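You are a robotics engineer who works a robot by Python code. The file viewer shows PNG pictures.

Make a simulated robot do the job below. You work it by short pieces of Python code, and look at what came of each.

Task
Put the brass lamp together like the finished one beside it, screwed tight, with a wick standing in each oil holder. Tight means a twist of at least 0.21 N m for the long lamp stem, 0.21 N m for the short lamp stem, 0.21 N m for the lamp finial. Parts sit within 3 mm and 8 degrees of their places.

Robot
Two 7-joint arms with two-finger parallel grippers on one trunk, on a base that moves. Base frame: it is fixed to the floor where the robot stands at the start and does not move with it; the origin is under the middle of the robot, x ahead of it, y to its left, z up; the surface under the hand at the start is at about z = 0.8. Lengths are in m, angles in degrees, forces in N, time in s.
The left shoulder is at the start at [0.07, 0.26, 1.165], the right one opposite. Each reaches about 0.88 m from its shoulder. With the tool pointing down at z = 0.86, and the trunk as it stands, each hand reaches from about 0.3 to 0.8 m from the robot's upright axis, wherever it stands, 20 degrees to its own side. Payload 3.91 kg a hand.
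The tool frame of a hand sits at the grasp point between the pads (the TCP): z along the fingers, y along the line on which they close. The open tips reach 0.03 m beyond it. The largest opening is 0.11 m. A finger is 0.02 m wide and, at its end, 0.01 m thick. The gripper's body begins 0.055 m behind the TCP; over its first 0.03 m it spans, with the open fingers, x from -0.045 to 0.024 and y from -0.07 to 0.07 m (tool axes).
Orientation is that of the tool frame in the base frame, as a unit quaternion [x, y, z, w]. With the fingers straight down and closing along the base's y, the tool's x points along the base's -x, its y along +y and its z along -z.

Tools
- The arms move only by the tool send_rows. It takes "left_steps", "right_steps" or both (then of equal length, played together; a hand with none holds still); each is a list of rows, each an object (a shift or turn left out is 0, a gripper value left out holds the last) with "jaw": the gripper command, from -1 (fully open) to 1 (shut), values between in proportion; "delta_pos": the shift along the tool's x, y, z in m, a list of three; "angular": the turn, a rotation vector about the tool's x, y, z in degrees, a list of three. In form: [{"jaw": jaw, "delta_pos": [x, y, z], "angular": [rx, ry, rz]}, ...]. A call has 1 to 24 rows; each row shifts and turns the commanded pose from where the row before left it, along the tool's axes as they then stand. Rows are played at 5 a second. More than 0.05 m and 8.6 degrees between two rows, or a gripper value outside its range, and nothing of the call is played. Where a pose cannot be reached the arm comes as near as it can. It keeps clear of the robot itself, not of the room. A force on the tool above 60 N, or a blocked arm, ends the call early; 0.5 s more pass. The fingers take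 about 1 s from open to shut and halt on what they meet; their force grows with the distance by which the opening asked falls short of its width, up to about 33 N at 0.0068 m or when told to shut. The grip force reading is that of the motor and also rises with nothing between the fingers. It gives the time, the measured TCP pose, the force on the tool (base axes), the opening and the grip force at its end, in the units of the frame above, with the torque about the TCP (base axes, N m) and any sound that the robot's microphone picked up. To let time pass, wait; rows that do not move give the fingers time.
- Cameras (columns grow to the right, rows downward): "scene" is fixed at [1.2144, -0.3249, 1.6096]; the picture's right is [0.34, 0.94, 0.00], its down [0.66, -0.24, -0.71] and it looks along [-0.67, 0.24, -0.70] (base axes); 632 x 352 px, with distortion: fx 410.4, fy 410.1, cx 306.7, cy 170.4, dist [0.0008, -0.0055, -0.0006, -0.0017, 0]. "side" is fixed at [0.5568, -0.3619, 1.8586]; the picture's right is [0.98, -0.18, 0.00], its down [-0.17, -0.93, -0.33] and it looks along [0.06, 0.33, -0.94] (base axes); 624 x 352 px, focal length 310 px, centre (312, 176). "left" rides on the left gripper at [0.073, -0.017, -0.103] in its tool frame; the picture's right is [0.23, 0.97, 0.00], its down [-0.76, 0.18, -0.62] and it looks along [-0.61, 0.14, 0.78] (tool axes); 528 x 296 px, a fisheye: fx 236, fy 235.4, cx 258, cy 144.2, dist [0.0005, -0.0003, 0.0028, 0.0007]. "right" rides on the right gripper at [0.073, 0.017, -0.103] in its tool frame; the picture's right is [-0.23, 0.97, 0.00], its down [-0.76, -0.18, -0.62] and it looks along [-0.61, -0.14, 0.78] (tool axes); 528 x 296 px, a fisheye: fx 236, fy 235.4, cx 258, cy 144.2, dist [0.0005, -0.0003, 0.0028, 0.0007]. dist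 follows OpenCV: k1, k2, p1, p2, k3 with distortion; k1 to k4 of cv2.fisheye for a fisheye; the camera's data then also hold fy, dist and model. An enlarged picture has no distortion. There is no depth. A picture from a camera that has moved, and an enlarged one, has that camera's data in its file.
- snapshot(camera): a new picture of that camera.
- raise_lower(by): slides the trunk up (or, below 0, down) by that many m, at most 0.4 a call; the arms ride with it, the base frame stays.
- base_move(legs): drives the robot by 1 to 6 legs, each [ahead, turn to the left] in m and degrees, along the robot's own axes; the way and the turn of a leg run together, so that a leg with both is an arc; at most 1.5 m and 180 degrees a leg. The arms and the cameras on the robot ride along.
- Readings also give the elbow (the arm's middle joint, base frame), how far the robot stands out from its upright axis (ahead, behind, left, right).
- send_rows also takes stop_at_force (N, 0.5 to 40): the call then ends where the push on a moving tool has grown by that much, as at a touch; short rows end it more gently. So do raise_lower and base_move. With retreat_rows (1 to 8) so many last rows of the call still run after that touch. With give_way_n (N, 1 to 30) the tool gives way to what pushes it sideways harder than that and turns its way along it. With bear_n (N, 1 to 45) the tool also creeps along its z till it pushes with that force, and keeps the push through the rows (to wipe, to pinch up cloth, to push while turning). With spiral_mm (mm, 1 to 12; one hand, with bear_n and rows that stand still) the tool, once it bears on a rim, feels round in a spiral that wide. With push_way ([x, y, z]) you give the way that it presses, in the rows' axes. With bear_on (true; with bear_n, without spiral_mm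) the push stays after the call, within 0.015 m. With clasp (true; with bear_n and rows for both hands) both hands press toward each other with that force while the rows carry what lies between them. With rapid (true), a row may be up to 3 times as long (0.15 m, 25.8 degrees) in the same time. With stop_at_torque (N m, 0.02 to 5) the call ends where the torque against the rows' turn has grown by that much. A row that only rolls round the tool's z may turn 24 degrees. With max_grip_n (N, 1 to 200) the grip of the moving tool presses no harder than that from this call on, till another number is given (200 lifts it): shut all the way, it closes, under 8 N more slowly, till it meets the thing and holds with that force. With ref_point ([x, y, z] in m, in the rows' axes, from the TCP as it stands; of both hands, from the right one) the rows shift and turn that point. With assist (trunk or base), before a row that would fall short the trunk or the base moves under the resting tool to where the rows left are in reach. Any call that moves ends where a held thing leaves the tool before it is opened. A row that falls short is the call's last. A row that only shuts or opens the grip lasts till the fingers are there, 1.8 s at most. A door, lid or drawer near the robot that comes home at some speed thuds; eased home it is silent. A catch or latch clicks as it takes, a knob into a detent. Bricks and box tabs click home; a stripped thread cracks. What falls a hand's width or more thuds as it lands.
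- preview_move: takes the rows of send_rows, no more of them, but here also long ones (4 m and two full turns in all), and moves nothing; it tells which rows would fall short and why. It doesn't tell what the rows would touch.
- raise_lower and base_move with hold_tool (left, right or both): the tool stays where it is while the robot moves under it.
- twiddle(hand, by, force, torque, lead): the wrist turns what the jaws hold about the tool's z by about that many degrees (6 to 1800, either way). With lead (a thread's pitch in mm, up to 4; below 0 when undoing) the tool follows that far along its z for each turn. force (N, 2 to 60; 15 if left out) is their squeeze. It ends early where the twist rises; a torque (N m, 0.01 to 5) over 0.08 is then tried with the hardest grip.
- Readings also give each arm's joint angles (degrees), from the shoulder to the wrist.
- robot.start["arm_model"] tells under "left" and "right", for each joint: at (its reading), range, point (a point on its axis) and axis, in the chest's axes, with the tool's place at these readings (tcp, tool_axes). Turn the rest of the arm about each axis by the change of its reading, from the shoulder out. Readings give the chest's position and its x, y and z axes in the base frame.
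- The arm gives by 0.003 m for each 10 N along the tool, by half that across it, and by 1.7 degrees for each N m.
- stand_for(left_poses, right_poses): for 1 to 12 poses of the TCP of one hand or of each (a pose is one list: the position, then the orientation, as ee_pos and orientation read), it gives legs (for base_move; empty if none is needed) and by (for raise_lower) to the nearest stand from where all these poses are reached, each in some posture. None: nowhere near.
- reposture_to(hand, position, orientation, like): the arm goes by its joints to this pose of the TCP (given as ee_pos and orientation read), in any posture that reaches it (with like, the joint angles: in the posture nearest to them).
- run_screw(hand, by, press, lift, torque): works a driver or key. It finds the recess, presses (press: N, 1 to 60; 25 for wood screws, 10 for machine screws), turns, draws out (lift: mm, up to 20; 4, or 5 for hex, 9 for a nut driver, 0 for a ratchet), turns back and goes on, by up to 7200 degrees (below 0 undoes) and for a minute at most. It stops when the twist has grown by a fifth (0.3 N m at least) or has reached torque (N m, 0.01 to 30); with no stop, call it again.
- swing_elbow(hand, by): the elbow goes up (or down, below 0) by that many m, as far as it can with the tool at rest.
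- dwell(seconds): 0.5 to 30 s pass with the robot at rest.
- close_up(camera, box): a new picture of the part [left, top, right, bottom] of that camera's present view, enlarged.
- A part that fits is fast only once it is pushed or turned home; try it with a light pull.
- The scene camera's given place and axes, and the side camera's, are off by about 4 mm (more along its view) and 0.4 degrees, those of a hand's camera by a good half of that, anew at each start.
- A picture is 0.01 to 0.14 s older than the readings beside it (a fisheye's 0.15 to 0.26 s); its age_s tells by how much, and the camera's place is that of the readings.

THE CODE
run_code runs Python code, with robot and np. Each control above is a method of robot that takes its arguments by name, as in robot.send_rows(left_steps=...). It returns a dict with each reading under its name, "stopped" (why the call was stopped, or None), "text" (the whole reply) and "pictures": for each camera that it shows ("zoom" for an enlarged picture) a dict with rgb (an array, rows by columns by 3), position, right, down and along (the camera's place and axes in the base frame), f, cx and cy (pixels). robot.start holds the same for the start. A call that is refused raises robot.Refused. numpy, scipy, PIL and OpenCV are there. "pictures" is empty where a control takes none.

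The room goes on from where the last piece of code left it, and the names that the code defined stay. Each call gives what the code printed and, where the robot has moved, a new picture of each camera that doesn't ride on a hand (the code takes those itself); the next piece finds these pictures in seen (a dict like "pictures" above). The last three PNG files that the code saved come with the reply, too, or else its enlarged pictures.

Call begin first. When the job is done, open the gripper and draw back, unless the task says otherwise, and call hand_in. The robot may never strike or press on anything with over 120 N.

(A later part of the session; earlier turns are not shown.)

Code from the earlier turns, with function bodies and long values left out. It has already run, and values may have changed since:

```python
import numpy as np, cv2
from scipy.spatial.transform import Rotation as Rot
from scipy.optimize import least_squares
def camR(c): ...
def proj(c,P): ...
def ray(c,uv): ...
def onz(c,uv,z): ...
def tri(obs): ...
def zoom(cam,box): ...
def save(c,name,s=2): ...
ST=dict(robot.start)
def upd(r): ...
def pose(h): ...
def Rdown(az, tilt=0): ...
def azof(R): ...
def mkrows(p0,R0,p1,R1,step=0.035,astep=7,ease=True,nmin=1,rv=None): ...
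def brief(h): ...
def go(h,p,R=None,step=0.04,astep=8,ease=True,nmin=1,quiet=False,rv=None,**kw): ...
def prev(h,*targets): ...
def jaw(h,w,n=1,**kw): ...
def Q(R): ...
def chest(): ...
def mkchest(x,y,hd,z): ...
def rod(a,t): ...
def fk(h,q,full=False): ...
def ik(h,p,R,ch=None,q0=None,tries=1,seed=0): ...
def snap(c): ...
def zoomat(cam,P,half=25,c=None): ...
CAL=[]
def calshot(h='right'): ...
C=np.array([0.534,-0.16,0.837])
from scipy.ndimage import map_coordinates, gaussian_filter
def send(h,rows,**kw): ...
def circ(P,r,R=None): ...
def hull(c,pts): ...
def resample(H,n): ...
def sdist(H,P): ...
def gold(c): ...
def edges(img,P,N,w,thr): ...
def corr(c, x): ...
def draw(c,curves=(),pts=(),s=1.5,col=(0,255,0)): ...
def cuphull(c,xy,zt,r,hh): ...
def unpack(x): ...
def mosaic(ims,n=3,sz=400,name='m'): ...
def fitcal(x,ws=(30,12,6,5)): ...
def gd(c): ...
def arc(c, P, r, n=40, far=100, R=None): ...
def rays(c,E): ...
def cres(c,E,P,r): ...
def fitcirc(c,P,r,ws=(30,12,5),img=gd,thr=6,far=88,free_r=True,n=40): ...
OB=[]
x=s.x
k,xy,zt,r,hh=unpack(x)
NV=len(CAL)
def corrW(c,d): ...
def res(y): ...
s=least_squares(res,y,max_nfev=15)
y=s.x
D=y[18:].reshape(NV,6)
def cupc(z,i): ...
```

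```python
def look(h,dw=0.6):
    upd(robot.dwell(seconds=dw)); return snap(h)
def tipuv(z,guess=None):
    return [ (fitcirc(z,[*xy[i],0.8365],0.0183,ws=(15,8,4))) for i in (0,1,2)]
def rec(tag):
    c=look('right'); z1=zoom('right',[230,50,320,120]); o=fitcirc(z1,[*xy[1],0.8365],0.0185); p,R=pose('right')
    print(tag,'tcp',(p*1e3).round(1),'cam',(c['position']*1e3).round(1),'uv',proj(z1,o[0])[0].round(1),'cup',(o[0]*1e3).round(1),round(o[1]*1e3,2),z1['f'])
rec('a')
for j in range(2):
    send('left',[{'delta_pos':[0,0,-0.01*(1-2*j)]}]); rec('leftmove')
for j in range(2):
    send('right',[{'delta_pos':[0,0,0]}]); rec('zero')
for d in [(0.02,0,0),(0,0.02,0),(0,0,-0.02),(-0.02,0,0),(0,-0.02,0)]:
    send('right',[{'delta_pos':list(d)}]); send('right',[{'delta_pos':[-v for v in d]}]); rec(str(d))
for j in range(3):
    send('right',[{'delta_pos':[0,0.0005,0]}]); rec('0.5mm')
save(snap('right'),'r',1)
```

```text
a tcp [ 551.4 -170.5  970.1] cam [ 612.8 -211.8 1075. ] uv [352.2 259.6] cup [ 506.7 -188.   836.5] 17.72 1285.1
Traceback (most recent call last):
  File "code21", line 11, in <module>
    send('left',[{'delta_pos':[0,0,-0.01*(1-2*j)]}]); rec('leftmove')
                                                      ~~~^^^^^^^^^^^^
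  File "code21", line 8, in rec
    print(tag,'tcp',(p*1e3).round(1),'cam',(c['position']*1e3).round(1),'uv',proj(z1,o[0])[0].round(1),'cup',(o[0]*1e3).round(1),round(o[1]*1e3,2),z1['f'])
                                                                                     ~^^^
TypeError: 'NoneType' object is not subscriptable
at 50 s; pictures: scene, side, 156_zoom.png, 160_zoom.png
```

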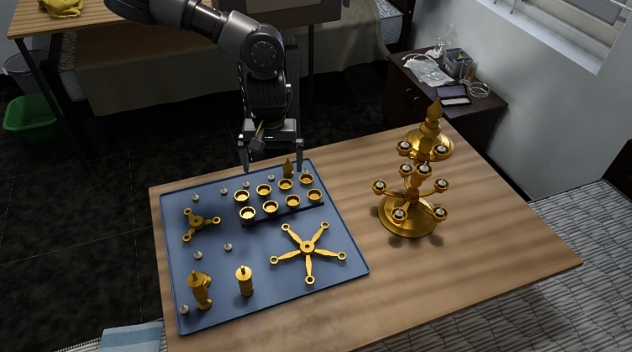

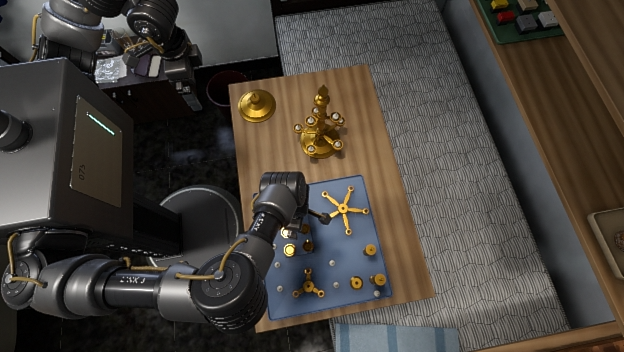

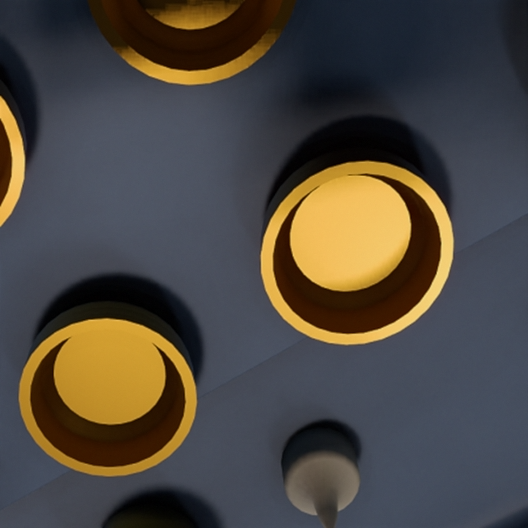

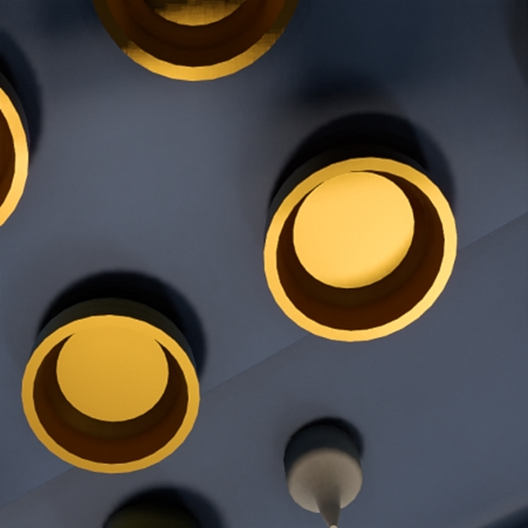

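```python
def lum(c):
    if 'lum' not in c: c['lum']=gaussian_filter(np.sqrt(c['rgb'].astype(float)[...,:2].mean(2)+2)*16,0.7)
    return c['lum']
def coarse(img,p,N,W,sg=2.0,absg=False,cap=None,scales=(1,)):
    g=gaussian_filter(img,sg); gy,gx=np.gradient(g); best=(-1e9,)
    st=max(1,sg*.75); sh=np.arange(-W,W+.1,st); SX,SY=np.meshgrid(sh,sh); m=p.mean(0)
    for sc in scales:
        q=m+(p-m)*sc; X=q[:,0][:,None,None]+SX; Y=q[:,1][:,None,None]+SY
        v=-(map_coordinates(gx,[Y,X],order=1)*N[:,0][:,None,None]+map_coordinates(gy,[Y,X],order=1)*N[:,1][:,None,None])
        if absg: v=np.abs(v)
        v=np.sign(v)*np.sqrt(np.abs(v))
        S=v.mean(0); i=np.unravel_index(S.argmax(),S.shape)
        if S[i]>best[0]: best=(S[i],np.array([SX[i],SY[i]]),sc)
    return best
def fitcirc(c,P,r,W=0.006,img=gd,thr=4,far=88,n=40,sign=1,ws=(6,4),absg=False,free_r=True):
    P=np.array(P,float); I=img(c)*sign; ppm=c['f']/np.linalg.norm(P-c['position'])
    if W>0:
        p,N=arc(c,P,r,n,far); b=coarse(gold(c)*sign if img is gd else I,p,N,W*ppm,absg=absg)
        P=onz(c,proj(c,P)[0]+b[1],P[2])
    for j,w in enumerate(ws):
        p,N=arc(c,P,r,n,far); E=edges(I,p,N,w,thr)
        if absg:
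            E2=edges(-I,p,N,w,thr); E=np.vstack([E,E2])
        if len(E)<8: return None
        f=lambda d:np.r_[cres(c,E,P+np.array([d[0],d[1],0])*1e-3,r+d[2]*1e-3),d[2]*(0.1 if free_r else 30)]
        s=least_squares(f,np.zeros(3),loss='soft_l1',f_scale=.1)
        P=P+np.array([s.x[0],s.x[1],0])*1e-3; r=r+s.x[2]*1e-3
    ok=np.abs(s.fun[:-1])<0.2
    return P,r,E[ok],ok.sum()
rec('a')
for j in range(3):
    send('left',[{'delta_pos':[0,0,0.01*(1-2*(j%2))]}]); rec('leftmove')
for j in range(2):
    send('right',[{'delta_pos':[0,0,0]}]); rec('zero')
for d in [(0.02,0,0),(0,0.02,0),(0,0,-0.02),(-0.02,0,0),(0,-0.02,0)]:
    send('right',[{'delta_pos':list(d)}]); send('right',[{'delta_pos':[-v for v in d]}]); rec(str(d))
for j in range(3):
    send('right',[{'delta_pos':[0,0.0005,0]}]); rec('0.5mm')
save(snap('right'),'r',1)
```

```text
a tcp [ 551.2 -170.4  969.1] cam [ 615.2 -210.4 1073.1] uv [360.3 254.1] cup [ 511.  -189.1  836.5] 18.46 1285.1
leftmove tcp [ 551.1 -170.4  969.1] cam [ 615.1 -210.4 1073.1] uv [360.6 254.2] cup [ 510.8 -189.2  836.5] 18.48 1285.1
leftmove tcp [ 550.4 -169.9  971.4] cam [ 614.9 -210.5 1073.3] uv [360.4 253.8] cup [ 510.7 -189.2  836.5] 18.46 1285.1
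leftmove tcp [ 552.  -170.6  969.5] cam [ 615.1 -210.5 1073.2] uv [360.8 255.1] cup [ 510.6 -189.2  836.5] 18.47 1285.1
zero tcp [ 551.9 -170.6  969.4] cam [ 615.1 -210.4 1073.2] uv [360.3 254.2] cup [ 510.9 -189.1  836.5] 18.46 1285.1
zero tcp [ 551.9 -170.6  969.4] cam [ 615.1 -210.4 1073.2] uv [360.5 254.2] cup [ 510.8 -189.1  836.5] 18.48 1285.1
(0.02, 0, 0) tcp [ 551.1 -169.2  970.2] cam [ 615.3 -210.3 1072.9] uv [361.5 253.8] cup [ 511.1 -189.2  836.5] 18.46 1285.1
(0, 0.02, 0) tcp [ 550.3 -171.4  969.1] cam [ 614.9 -212.1 1074.4] uv [357.1 254.8] cup [ 509.8 -189.6  836.5] 18.66 1285.1
(0, 0, -0.02) tcp [ 551.7 -170.3  970.3] cam [ 614.3 -209.9 1075.1] uv [358.1 253.6] cup [ 508.5 -187.6  836.5] 18.6 1285.1
(-0.02, 0, 0) tcp [ 548.6 -170.5  967.8] cam [ 613.1 -209.4 1071.8] uv [358.9 252.7] cup [ 509.2 -187.6  836.5] 18.52 1285.1
(0, -0.02, 0) tcp [ 549.7 -170.8  969.4] cam [ 612.7 -209.8 1072. ] uv [351.9 251.2] cup [ 509.7 -187.   836.5] 18.52 1285.1
0.5mm tcp [ 549.6 -171.1  969.4] cam [ 611.5 -210.1 1072.5] uv [355.1 250.2] cup [ 507.8 -187.8  836.5] 18.55 1285.1
0.5mm tcp [ 549.4 -172.   970.2] cam [ 612.6 -211.7 1072.5] uv [350.9 256.4] cup [ 508.9 -188.3  836.5] 18.47 1285.1
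0.5mm tcp [ 549.3 -171.9  970.2] cam [ 612.6 -211.7 1072.4] uv [351. 256.] cup [ 509.  -188.4  836.5] 18.47 1285.1
at 69 s; pictures: scene, side, r.png
```

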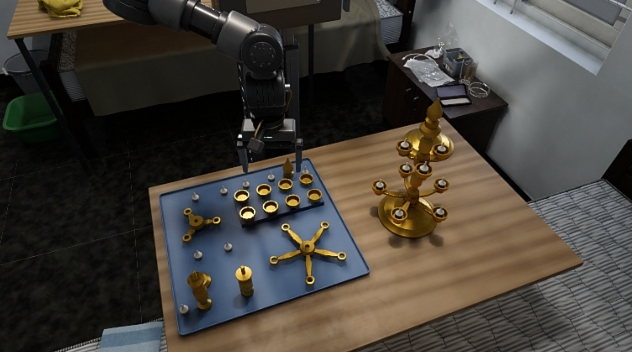

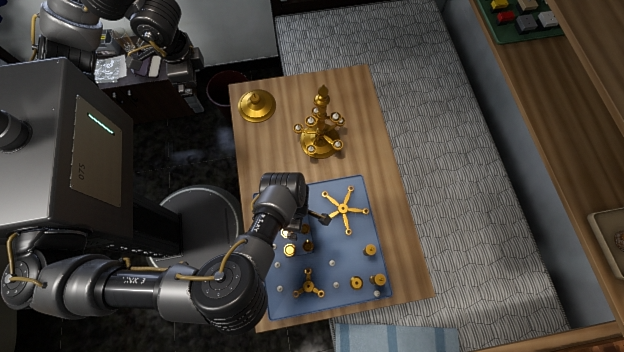

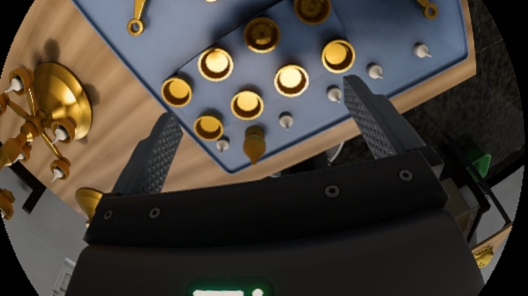

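```python
CAL=[]
def calshot(h='right'):
    c=look(h); p,R=pose(h); obs=[]
    uv=proj(c,np.array([[*xy[i],.8365] for i in range(8)]))
    for grp in ([0,1,4,5],[2,3,6,7]):
        g=[i for i in grp if 15<uv[i,1]<150 and 150<uv[i,0]<380]
        if not g: continue
        lo=uv[g].min(0)-26; hi=uv[g].max(0)+26
        z=zoom(h,[max(lo[0],0),max(lo[1],0),hi[0],hi[1]])
        for i in g:
            o=fitcirc(z,[*xy[i],.8365],.0185)
            if o and o[3]>30: obs.append((i,z,o[2]))
    CAL.append(dict(p=p,R=R,c=c,obs=obs)); print(len(obs),end=' ')
for az,tl,d in [(-20,0,.14),(-70,0,.11),(-120,0,.14),(-160,0,.12),(-90,-22,.14),(-30,-25,.12),(0,0,.09),(10,12,.14),(50,0,.2),(100,0,.11),(140,0,.14),(70,-22,.14),(20,0,.25),(-40,0,.18)]:
    R=Rdown(az,tl); p=C-R@np.array([-0.03-(d-.14)*.3,0,d])
    go('right',p,R,quiet=True); calshot()
save(snap('right'),'r',1)
```

```text
8 5 7 7 5 5 6 7 7 5 7 5 8 7
at 109 s; pictures: scene, side, r.png
```

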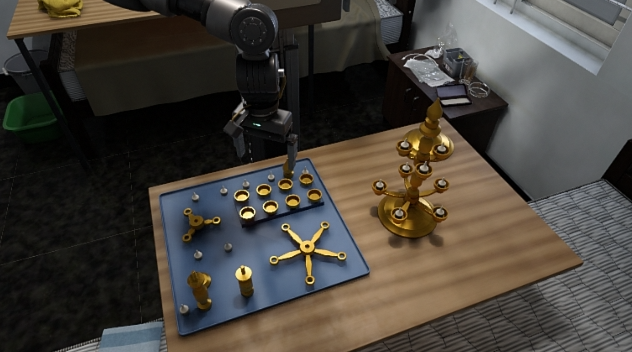

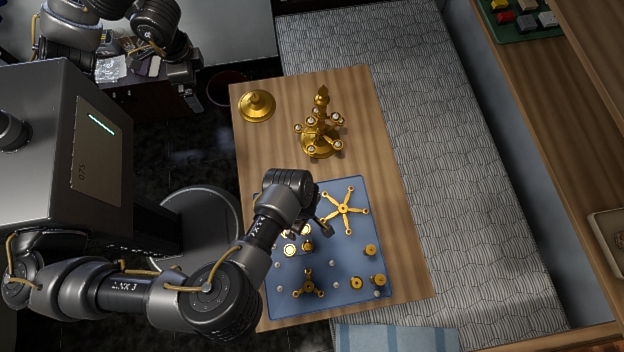

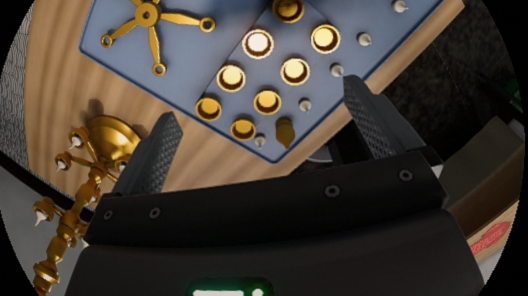

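```python
NV=len(CAL)
# nominal mount as the camera data give it (mean over the views)
tn=np.mean([v['R'].T@(v['c']['position']-v['p']) for v in CAL],0)
Rn=Rot.from_matrix([v['R'].T@camR(v['c']).T for v in CAL]).mean().as_matrix()
print(tn,Rn.T)
def tcpfromcam(c,t=None,Rm=None):
    R=camR(c).T@Rn.T; return c['position']-R@tn,R
def withpose(c,pos,Rc):
    d=dict(c); d['position']=pos; d['right'],d['down'],d['along']=Rc.T; return d
def res(y):
    xy_=y[:16].reshape(8,2)*1e-3; zt=y[16]*1e-3; r=y[17]*1e-3; K=y[18:24]*1e-3; D=y[24:].reshape(NV,6)*1e-3; out=[]
    for vi,v in enumerate(CAL):
        p=v['p']+D[vi,:3]; R=Rot.from_rotvec(D[vi,3:]).as_matrix()@v['R']
        pos=p+R@(tn+K[:3]); Rc=R@Rot.from_rotvec(K[3:]).as_matrix()@Rn
        for i,z,E in v['obs']: out.append(cres(withpose(z,pos,Rc),E[::3],[*xy_[i],zt],r)/0.06)
        out+= [D[vi,:3]/.0007,D[vi,3:]/.003,(p+R@tn-v['c']['position'])/.0007,Rot.from_matrix(R@Rn@camR(v['c'])).as_rotvec()/.003]
    return np.concatenate(out+[K[:3]/.003,K[3:]/.005])
y=np.r_[xy.ravel()*1e3,836.5,18.5,np.zeros(6+NV*6)]
s=least_squares(res,y,max_nfev=15); y=s.x
cov=np.linalg.inv(s.jac.T@s.jac); sd=np.sqrt(np.diag(cov))
print(np.median(np.abs(s.fun)),y[16:24],sd[16:24]); print(y[:16].reshape(8,2))
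D=y[24:].reshape(NV,6); print(D.round(1)); print(D.std(0))
```

```text
[ 0.073   0.0168 -0.1038] [[-0.2277  0.9737 -0.0001]
 [-0.7613 -0.1781 -0.6235]
 [-0.6071 -0.1419  0.7818]]
0.4765277432785403 [835.9808  18.3263  -3.0647   0.1505   3.1454   3.0732   2.7844  -1.8831] [0.7637 0.0572 0.3469 0.2677 1.0403 0.5903 0.5742 2.4134]
[[ 508.0692 -245.0061]
 [ 508.0455 -187.4369]
 [ 508.0073 -129.8801]
 [ 508.0392  -72.3453]
 [ 567.6147 -245.0127]
 [ 567.5919 -187.4272]
 [ 567.5692 -129.8684]
 [ 567.5669  -72.3033]]
[[-0.3  0.4 -0.3  1.   0.5 -1.6]
 [ 0.6  0.5 -0.1 -0.4 -1.2  0.9]
 [ 0.2 -0.6 -0.2  0.2 -2.2 -0.1]
 [ 0.2 -0.6 -0.  -2.9 -1.4  0.9]
 [-0.6  0.5  0.5 -2.9 -0.4  1.2]
 [ 1.2 -0.4  0.6 -1.4 -2.8 -0.1]
 [-0.6  0.5  1.2 -0.5 -2.   0.3]
 [ 0.1  0.2 -0.1 -0.5 -0.6 -1.2]
 [-0.7  1.  -0.5 -1.9 -1.   0.1]
 [ 1.6 -0.4 -0.5  0.5  1.5 -0.3]
 [ 1.1 -0.2 -0.2  1.  -1.3 -0.2]
 [ 0.4  0.7  0.5 -4.5 -0.2  0.4]
 [ 0.5 -0.6  0.  -2.6 -0.5  0.3]
 [-0.6 -0.1 -0.3  0.8  1.  -0.5]]
[0.7117 0.5022 0.4633 1.6684 1.1602 0.7419]
at 109 s; pictures: none, as the robot has not moved
```

```python
HE={'right':dict(tn=tn.copy(),Rn=Rn.copy(),t=tn+y[18:21]*1e-3,R=Rot.from_rotvec(y[21:24]*1e-3).as_matrix()@Rn)}
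_m=np.diag([1,-1,1.]); RnL=_m@Rn@np.diag([-1,1,1.]); print(RnL.T)
HE['left']=dict(tn=_m@tn,Rn=RnL,t=_m@tn,R=RnL.copy())
CUP={i:np.r_[y[:16].reshape(8,2)[i]*1e-3,.836] for i in range(8)}
def best(h,c):
    e=HE[h]; R1=camR(c).T@e['Rn'].T; p,R=pose(h)
    Rm=Rot.from_matrix([R1,R]).mean().as_matrix(); return (p+c['position']-Rm@e['tn'])/2,Rm
def fix(h,c,pR=None):
    p,R=best(h,c) if pR is None else pR; e=HE[h]; d=withpose(c,p+R@e['t'],R@e['R']); d['tcp']=(p,R); return d
def intool(h,c): return fix(h,c,(np.zeros(3),np.eye(3)))
def look(h,dw=0.6):
    upd(robot.dwell(seconds=dw)); return fix(h,snap(h))
def zat(h,c,P,rad):
    uv=proj(c,P)[0]; half=max(18,236*rad/np.linalg.norm(np.array(P)-c['position']))
    b=[max(0,uv[0]-half),max(0,uv[1]-half),min(528,uv[0]+half),min(296,uv[1]+half)]
    return fix(h,zoom(h,b),c['tcp'])
go('right',(0.70,-0.17,0.93),Rdown(-60))
c=look('right'); save(c,'r',2)
z=zat('right',c,(0.709,-0.1375,0.82),0.045); save(z,'z',1.7); z5a=z
f=intool('right',zoom('right',[140,60,400,190])); w=ST['right_opening']/2
cur=[proj(f,[(-.01,s*w,.03),(.01,s*w,.03),(.01,s*w,-.02),(-.01,s*w,-.02)]) for s in (1,-1)]+[proj(f,[(-.01,s*w,.03),(.01,s*w,.03),(.01,s*(w+.01),.03),(-.01,s*(w+.01),.03)]) for s in (1,-1)]
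f['rgb']=(255*(f['rgb']/255.)**.5).astype(np.uint8)
save(draw(f,cur,s=2),'f',1)
```

```text
[[ 0.2277  0.9737  0.0001]
 [-0.7613  0.1781 -0.6235]
 [-0.6071  0.1419  0.7818]]
right p=[ 0.697  -0.1709  0.9302] az=-59.8 z=[-0.006  0.001 -1.   ] F=[0.2, 0.2, -0.8] T=[0.01, 0.01, -0.01] open=0.1096 g=0.2 q=[91.0, -6.3, -142.1, 26.1, -62.1, 46.1, 13.5] stop=None
at 111 s; pictures: scene, side, r.png, z.png, f.png
```

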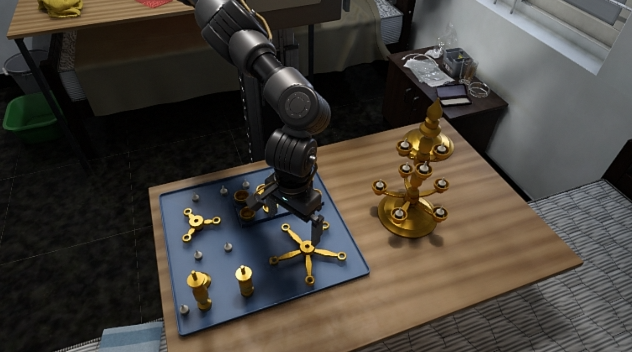

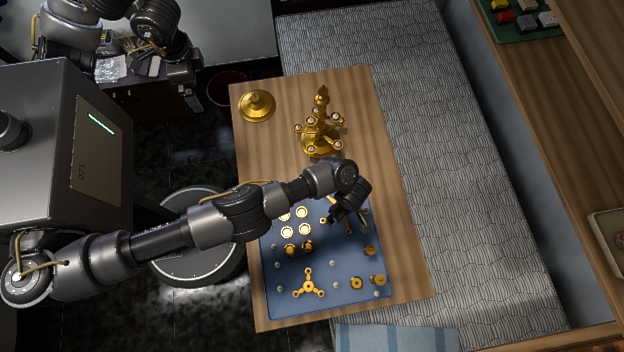

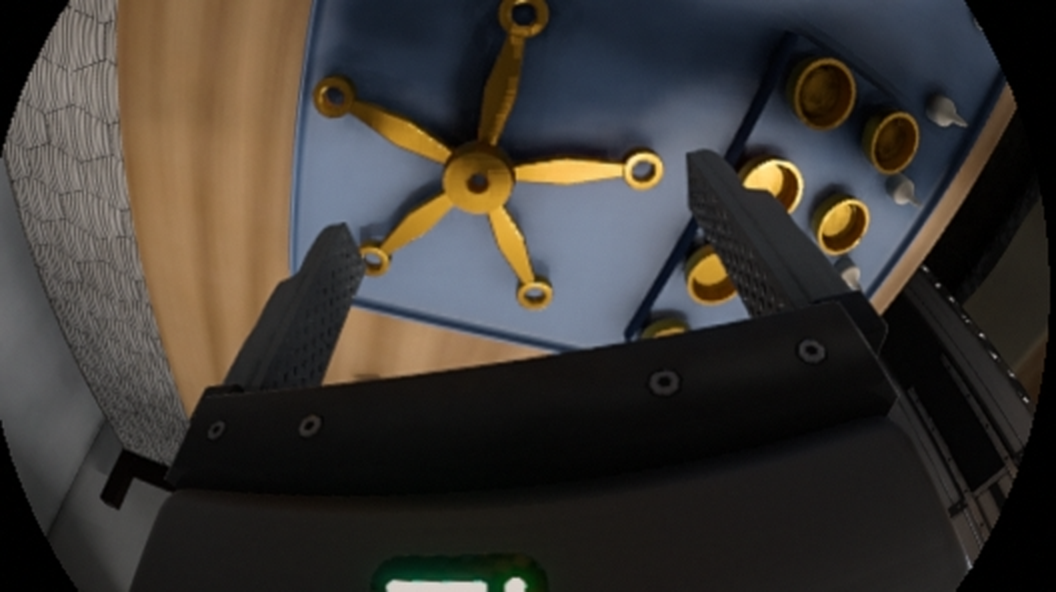

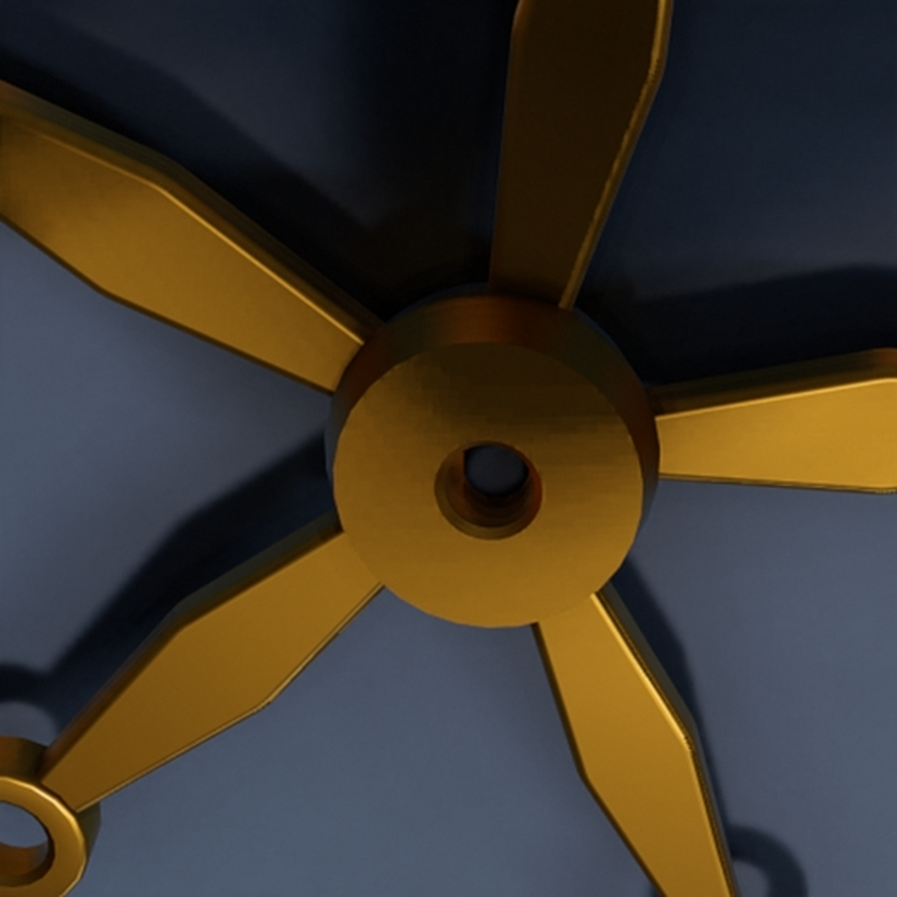

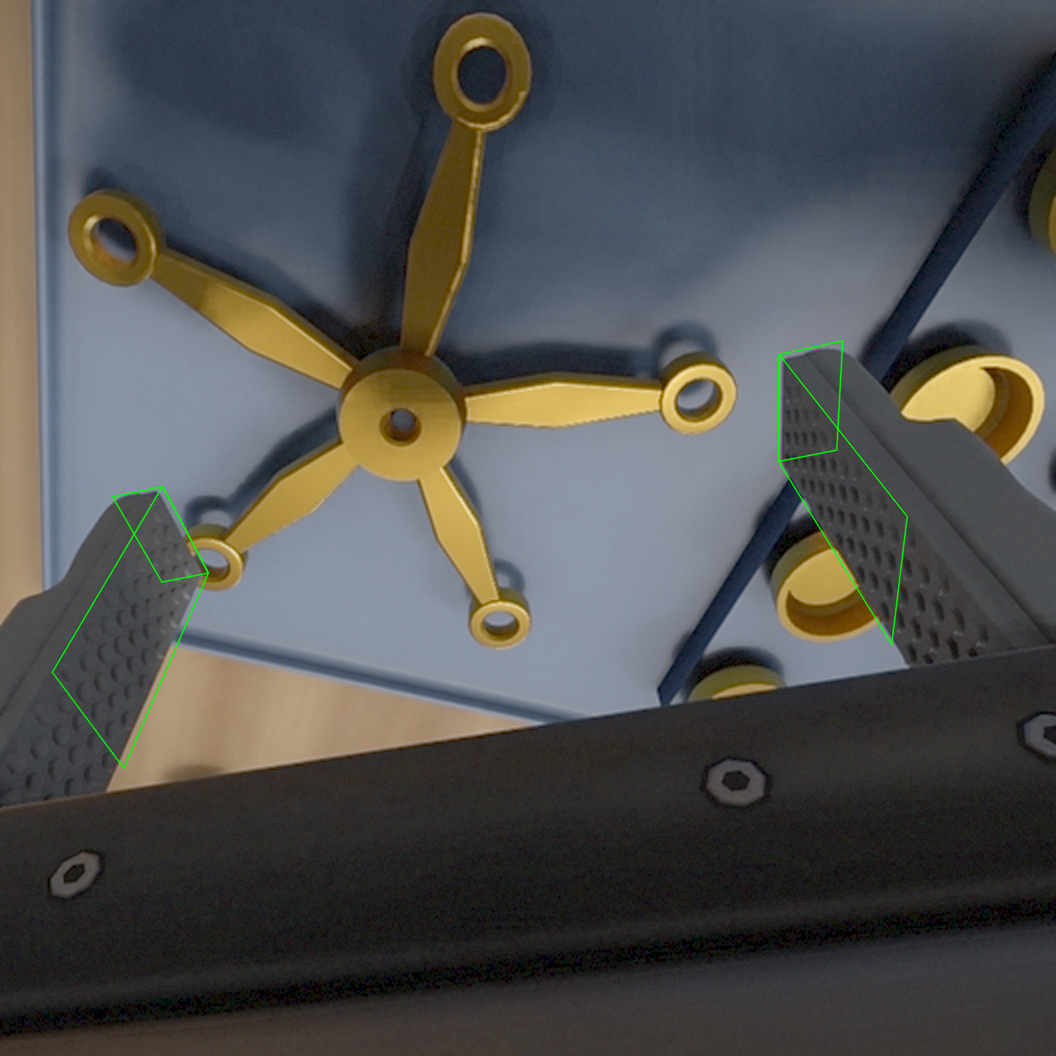

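```python
def camat(h,Pc,R): return np.array(Pc)-R@HE[h]['t']
def bright(c,g=.55):
    a=c['rgb'] if isinstance(c,dict) else c; a=(255*(a/255.)**g).astype(np.uint8)
    if isinstance(c,dict): d=dict(c); d['rgb']=a; return d
    return a
print(onz(z5a,(488/1.7,487/1.7),0.818))
R=Rdown(-30,-15); p=camat('right',(0.708,-0.1375,1.01),R); print(p)
go('right',p,R)
c5=look('right'); save(c5,'r',2)
z5b=zat('right',c5,(0.708,-0.1375,0.82),0.02); save(bright(z5b),'z',1.7)
```

```text
[ 0.7072 -0.1369  0.818 ]
[ 0.6805 -0.1021  0.8947]
right p=[ 0.6803 -0.103   0.8966] az=-30.3 z=[ 0.226 -0.127 -0.966] F=[0.2, 0.6, -0.9] T=[0.0, -0.01, 0.01] open=0.1096 g=0.0 q=[93.1, -5.1, -128.9, 51.4, -59.8, 10.7, 2.6] stop=None
at 114 s; pictures: scene, side, r.png, z.png
```

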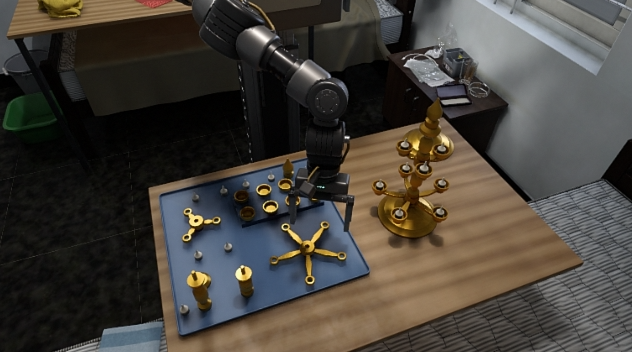

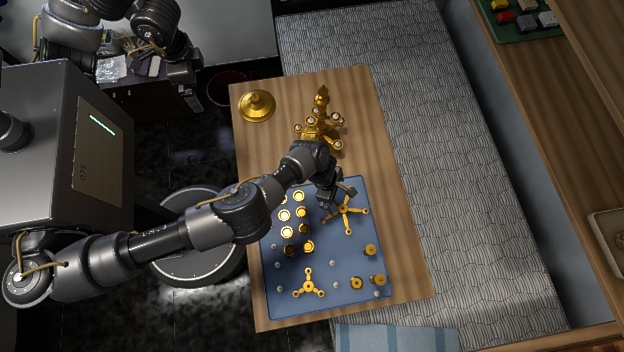

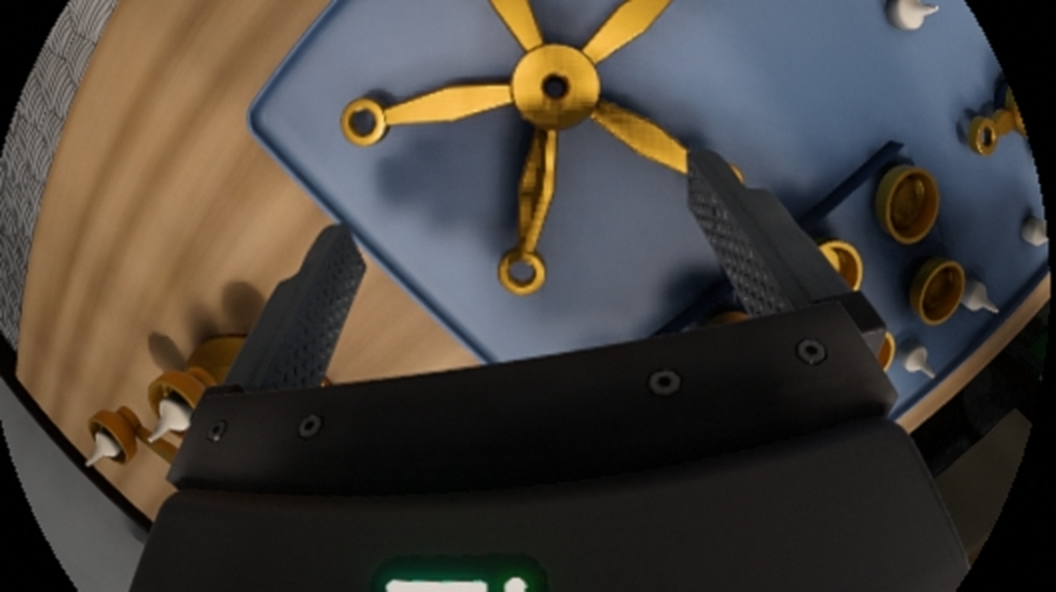

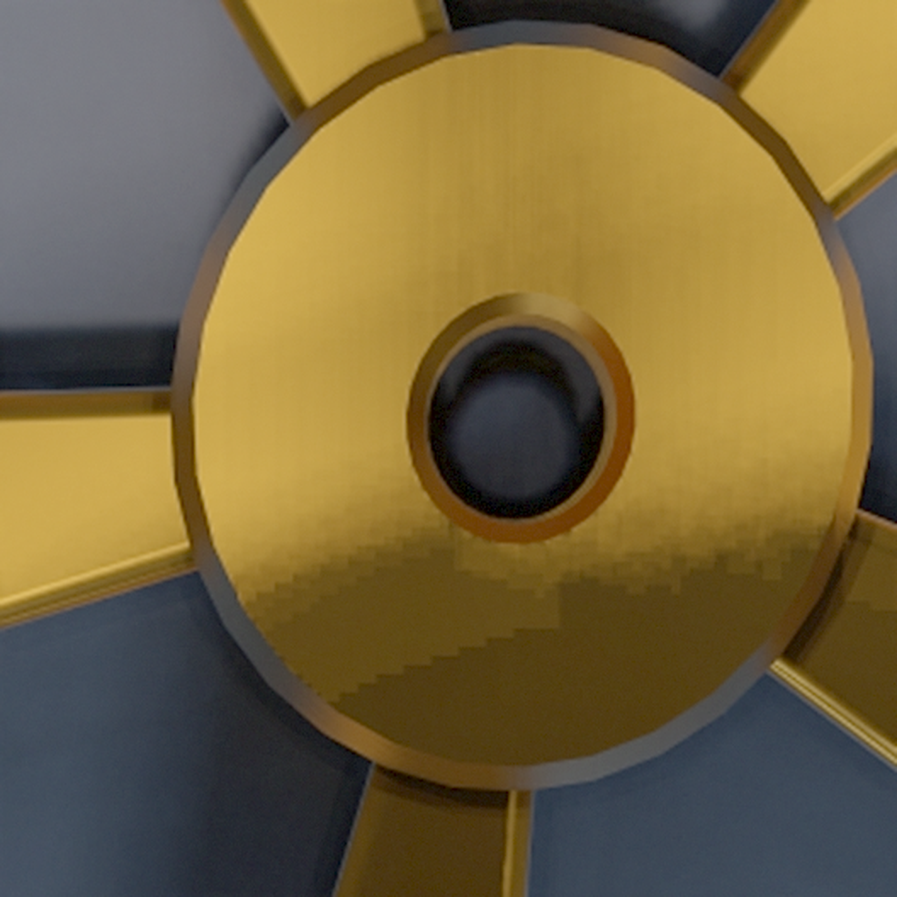

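```python
R=Rdown(-150,25); p=np.array([0.708,-0.1375,0.82])-R@np.array([-0.045,0,0.06]); print(p,ik('right',p,R,q0=ST['right_joint angles']))
go('right',(0.66,-0.15,0.95),Rdown(-90),quiet=True)
go('right',p,R)
c5c=look('right'); save(c5c,'r',2)
z5c=zat('right',c5c,(0.708,-0.1375,0.82),0.05); save(bright(z5c),'z',2)
```

```text
[ 0.6507 -0.1706  0.8554] (array([ 71.,  27., -84.,  77., -58., -22.,  99.]), 0.0, 26.0, array([ 0.4 , -0.4 ,  1.13]))
right p=[ 0.6502 -0.1715  0.8551] az=-149.8 z=[ 0.361  0.213 -0.908] F=[-0.4, 0.1, 0.1] T=[-0.03, -0.04, 0.03] open=0.1096 g=0.2 q=[76.3, 26.8, -95.7, 78.0, -51.3, -17.0, 104.8] stop=None
at 120 s; pictures: scene, side, r.png, z.png
```

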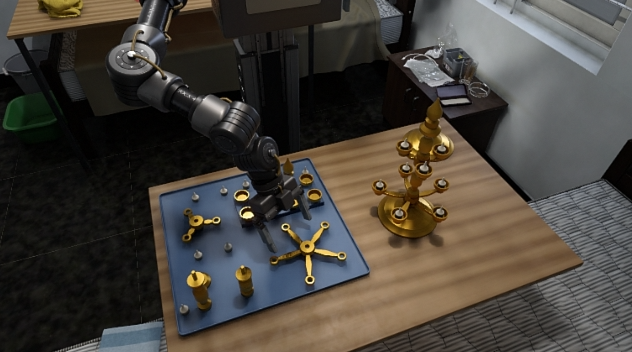

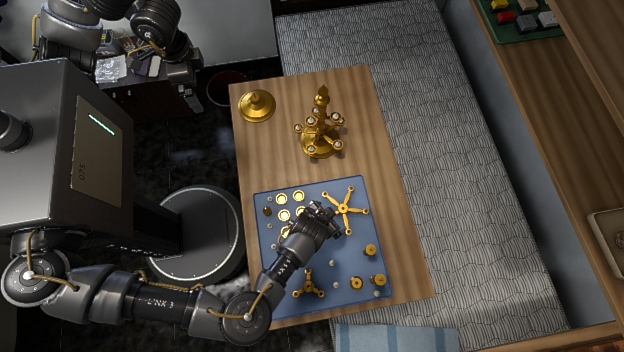

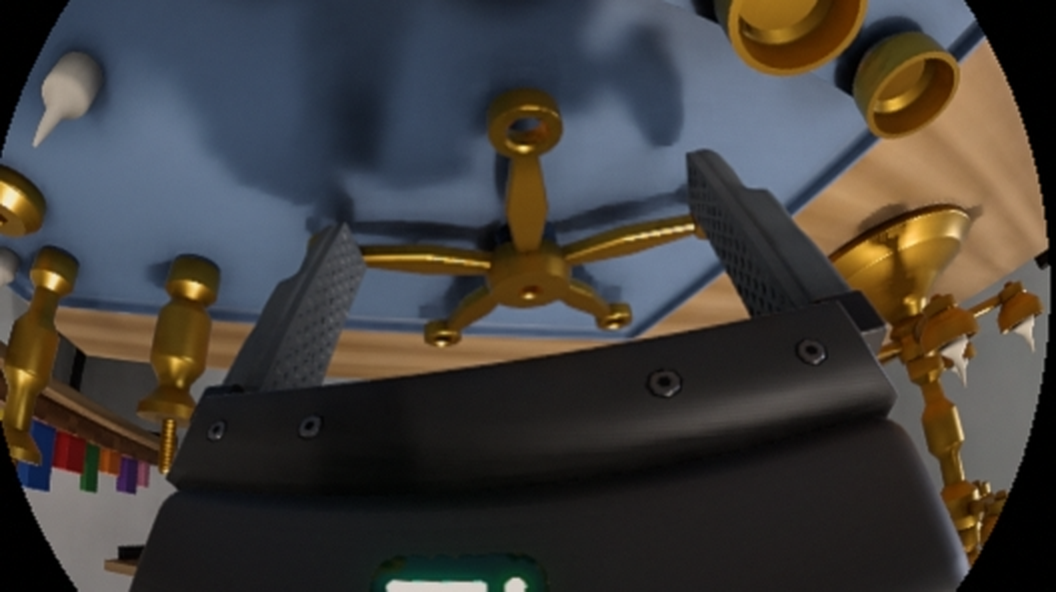

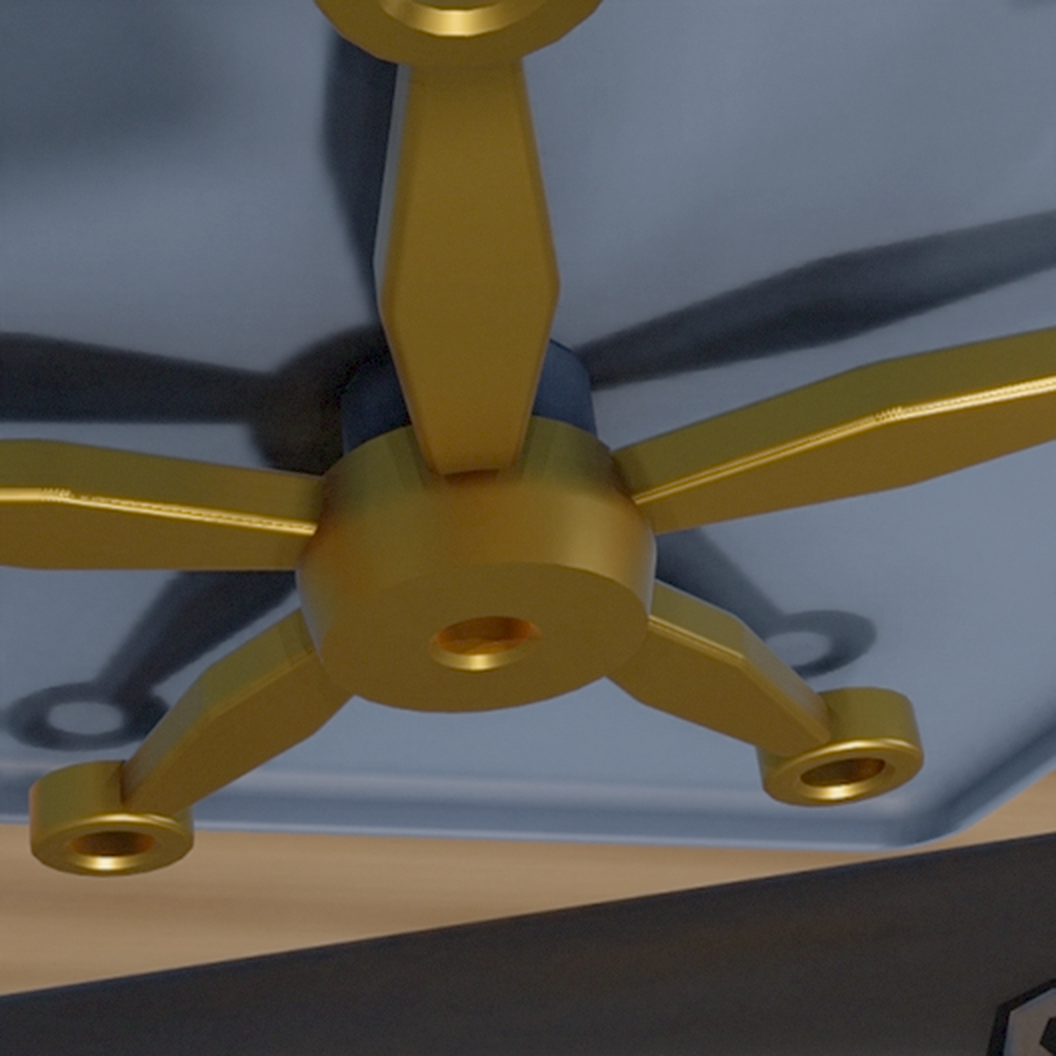

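```python
P,e=tri([(z5a,(488/1.7,487/1.7)),(z5b,(521/1.7,417/1.7)),(z5c,(484/2,643/2))]); print('hub top',P,e); HUB5=P
def rz(c,uv,ax):
    # radius and height of a silhouette point of an upright solid of revolution with axis ax (x,y)
    d=ray(c,uv); o=c['position']; t=((np.array(ax[:2])-o[:2])@d[:2])/(d[:2]@d[:2]); X=o+t*d
    return round(np.linalg.norm(X[:2]-ax[:2])*1e3,1),round(X[2]*1e3,1)
def front(c,uv,ax,r):
    d=ray(c,uv); o=c['position']; q=o[:2]-np.array(ax[:2]); a=d[:2]@d[:2]; b=q@d[:2]; t=(-b-np.sqrt(max(b*b-a*(q@q-r*r),0)))/a; return o+t*d
print('widest',rz(z5c,(297/2,570/2),P),rz(z5c,(656/2,548/2),P))
print('top edge',front(z5c,(478/2,562/2),P,.015),'arm top',front(z5c,(476/2,472/2),P,.0158),'hub bottom',front(z5c,(560/2,421/2),P,.0145))
for uv in [(193,400),(850,380),(521,44)]: print(np.linalg.norm(onz(z5b,np.array(uv)/1.7,P[2])-P))
print('hole',np.linalg.norm(onz(z5b,(407/1.7,417/1.7),P[2])-onz(z5b,(635/1.7,417/1.7),P[2]))/2,np.linalg.norm(onz(z5b,(425/1.7,417/1.7),P[2])-onz(z5b,(617/1.7,417/1.7),P[2]))/2)
zS=zat('right',c5c,(0.757,-0.295,0.855),0.055); zW=zat('right',c5c,(0.635,-0.308,0.82),0.02); zL=zat('right',c5c,(0.757,-0.385,0.87),0.07)
for n,z in (('a',zS),('b',zW),('c',zL)): save(bright(z),n,1.5)
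go('right',pose('right')[0]+[0,0,0.08])
```

```text
hub top [ 0.7079 -0.1428  0.8316] [0.0006 0.0007 0.0004]
widest (np.float64(17.7), np.float64(822.4)) (np.float64(17.5), np.float64(824.9))
top edge [ 0.6941 -0.1486  0.8313] arm top [ 0.693  -0.1481  0.8223] hub bottom [ 0.6941 -0.1384  0.8149]
0.0163689947962221
0.015399176439823935
0.015242347723613906
hole 0.005528526513088605 0.004655595633968265
right p=[ 0.65   -0.1698  0.9362] az=-149.8 z=[ 0.363  0.213 -0.907] F=[-0.5, 0.0, 0.3] T=[0.02, 0.0, 0.01] open=0.1096 g=0.0 q=[83.2, 28.5, -91.2, 84.2, -61.6, -15.4, 111.0] stop=None
at 121 s; pictures: scene, side, a.png, b.png, c.png
```

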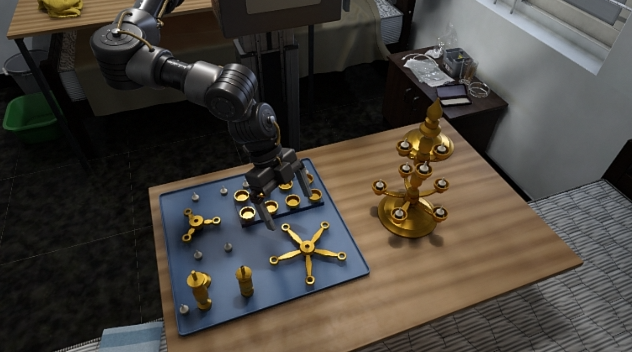

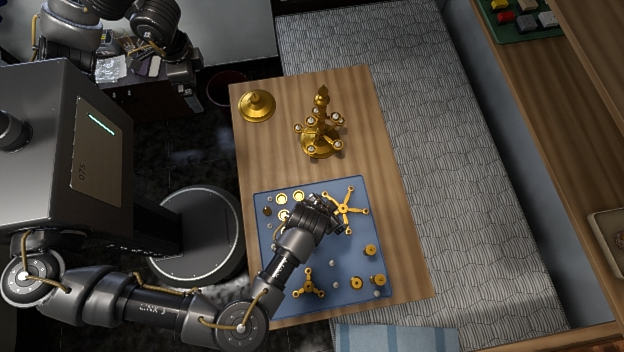

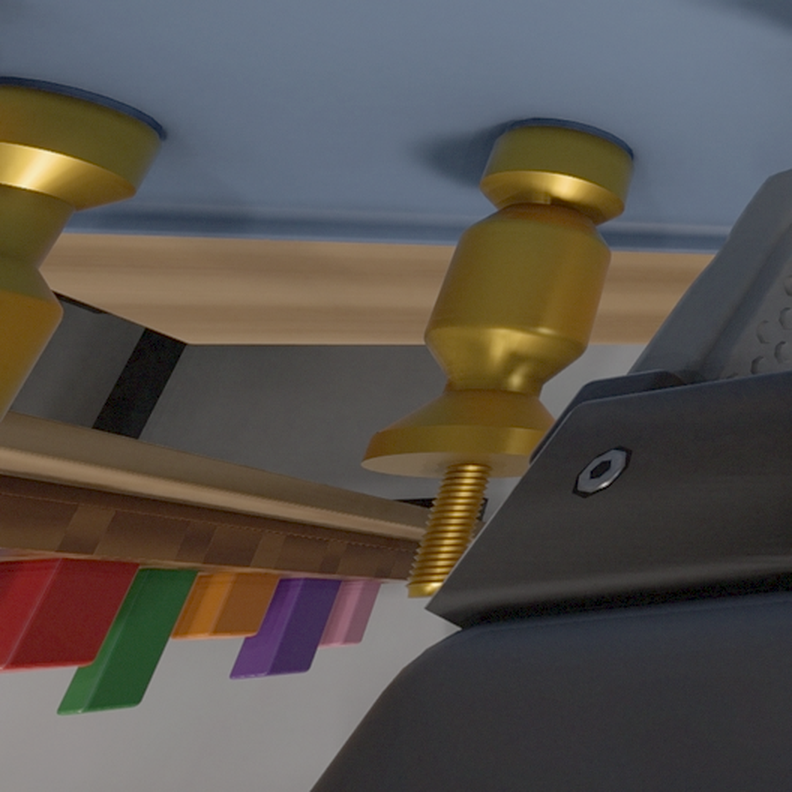

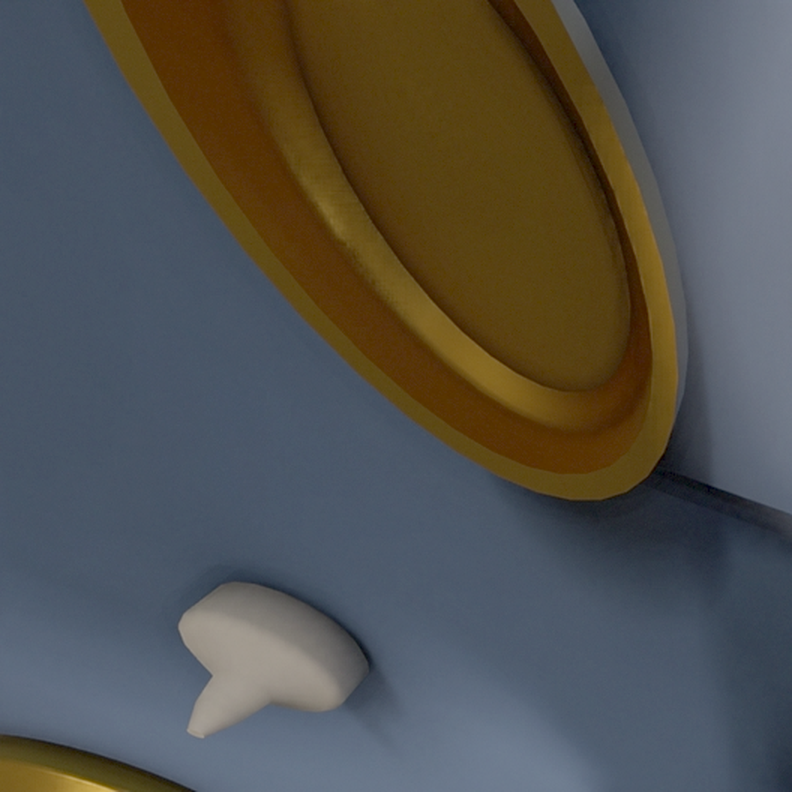

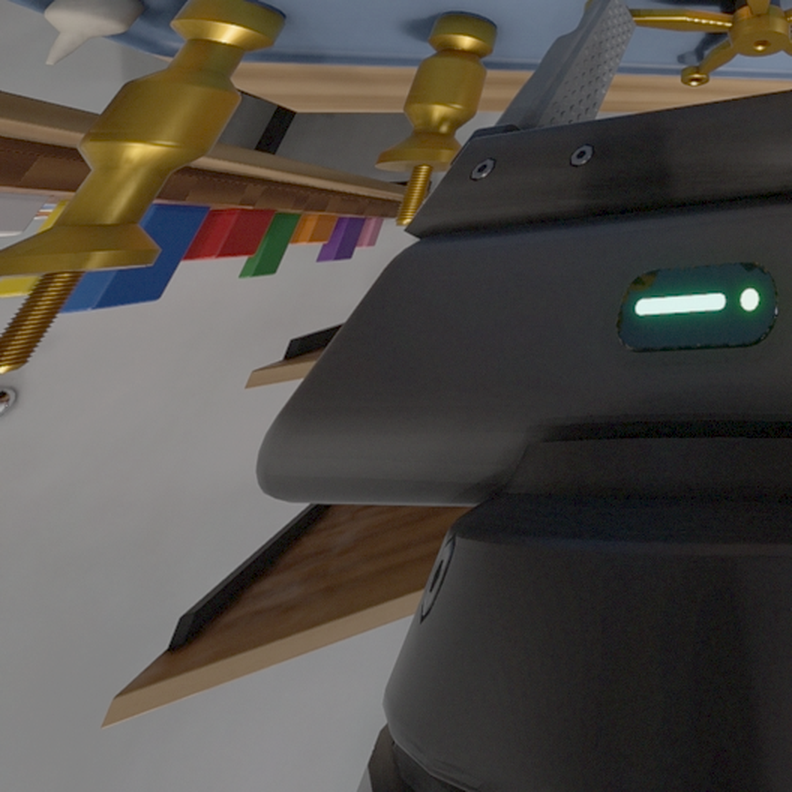

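```python
go('right',(0.55,-0.18,1.08),Rdown(-90),quiet=True)
go('right',(0.47,-0.12,1.12),Rdown(-10))
print(prev('left',((0.38,0.24,1.22),Rdown(-90)),((0.40,0.30,1.2),Rdown(0))))
go('left',(0.38,0.24,1.22),Rdown(-90),quiet=True); go('left',(0.38,0.33,1.2),Rdown(0))
upd(robot.base_move(legs=[[0,38]])); print(ST['text'])
```

```text
right p=[ 0.47   -0.121   1.1208] az=-10.2 z=[ 0.002 -0.    -1.   ] F=[0.2, 0.0, 0.0] T=[-0.01, 0.01, 0.0] open=0.1096 g=0.1 q=[126.7, 16.0, -114.8, 112.1, -64.0, 27.5, 14.9] stop=None
every row is in reach
left p=[0.3806 0.3312 1.2003] az=0.1 z=[-0.     0.002 -1.   ] F=[0.8, -0.3, 0.2] T=[-0.02, 0.0, -0.02] open=0.1103 g=0.0 q=[150.2, 47.7, -123.2, 130.2, -77.3, 38.0, -14.9] stop=None
clock: 137.1
left_ee_pos: [0.0909, 0.4937, 1.201]
left_orientation: [0.944, 0.329, 0.0, -0.001]
left_contact_force: [0.8, 1.1, 0.3]
left_torque: [0.01, 0.01, -0.05]
left_opening: 0.1103
left_grasp_force: 0.0
left_joint angles: [150.0, 47.7, -123.0, 130.2, -77.2, 38.0, -14.8]
left_elbow: [-0.1514, 0.5458, 1.4735]
right_ee_pos: [0.4437, 0.1966, 1.1203]
right_orientation: [0.969, 0.248, -0.001, -0.001]
right_contact_force: [-0.4, 0.4, 0.1]
right_torque: [0.02, 0.01, 0.0]
right_opening: 0.1096
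right_grasp_force: 0.1
right_joint angles: [126.7, 16.1, -114.8, 112.1, -64.0, 27.5, 14.5]
right_elbow: [0.502, -0.0324, 1.4549]
trunk travel left (down, up): [-0.754, 0.186]
robot x, y, heading: [0.0, 0.0, 38.5]
stands out: [0.566, 0.284, 0.6, 0.408]
chest position: [0.0007, 0.0002, 1.2445]
chest axes: [[0.7831, 0.6218, -0.0003], [-0.6218, 0.7831, 0.0008], [0.0007, -0.0005, 1.0]]
at 137 s; pictures: scene, side
```

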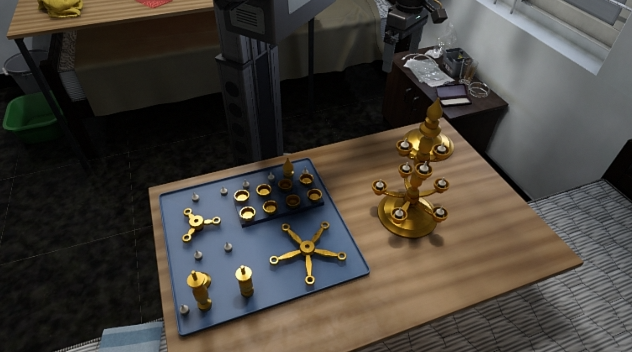

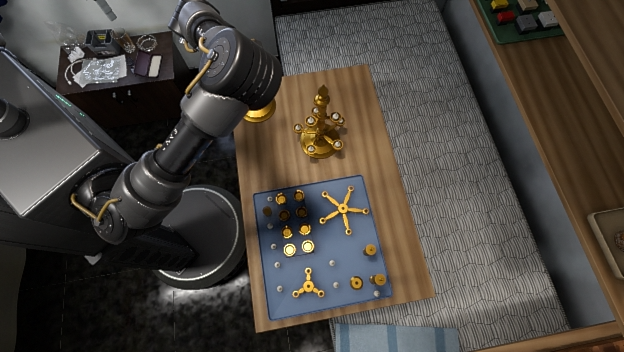

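```python
B=np.array([0.467,0.329,0.87]); ZB=[]
for az,tl in [(30,0),(-50,0),(-130,15)]:
    R=Rdown(az,tl); p=B-R@np.array([-0.025,0,0.09])
    print(prev('right',(p,R)))
    go('right',p,R); c=look('right'); ZB.append(zat('right',c,B,0.035)); print(ST['right_elbow'])
save(c,'r',2)
mosaic([bright(z) for z in ZB],3,528)
```

```text
every row is in reach
right p=[0.4872 0.3405 0.9618] az=29.7 z=[ 0.002  0.001 -1.   ] F=[-0.8, 1.0, 0.3] T=[-0.02, -0.03, -0.03] open=0.1096 g=0.0 q=[104.2, -4.9, -126.6, 70.0, -58.3, 25.5, -3.8] stop=None
[0.47, 0.1119, 1.3205]
every row is in reach
right p=[0.4841 0.3102 0.9599] az=-49.8 z=[-0.002  0.001 -1.   ] F=[-0.3, -0.7, -0.3] T=[0.0, -0.02, 0.0] open=0.1096 g=0.0 q=[100.5, 2.4, -114.4, 76.7, -68.8, 15.6, 73.2] stop=None
[0.503, 0.0815, 1.296]
every row is in reach
right p=[0.4374 0.2936 0.9517] az=-130.0 z=[ 0.163  0.194 -0.967] F=[0.7, -0.5, -0.2] T=[0.02, 0.0, 0.02] open=0.1096 g=0.0 q=[94.1, 7.6, -103.5, 99.6, -74.0, -12.6, 169.9] stop=None
[0.5238, 0.0565, 1.2634]
at 148 s; pictures: scene, side, r.png, m.png
```

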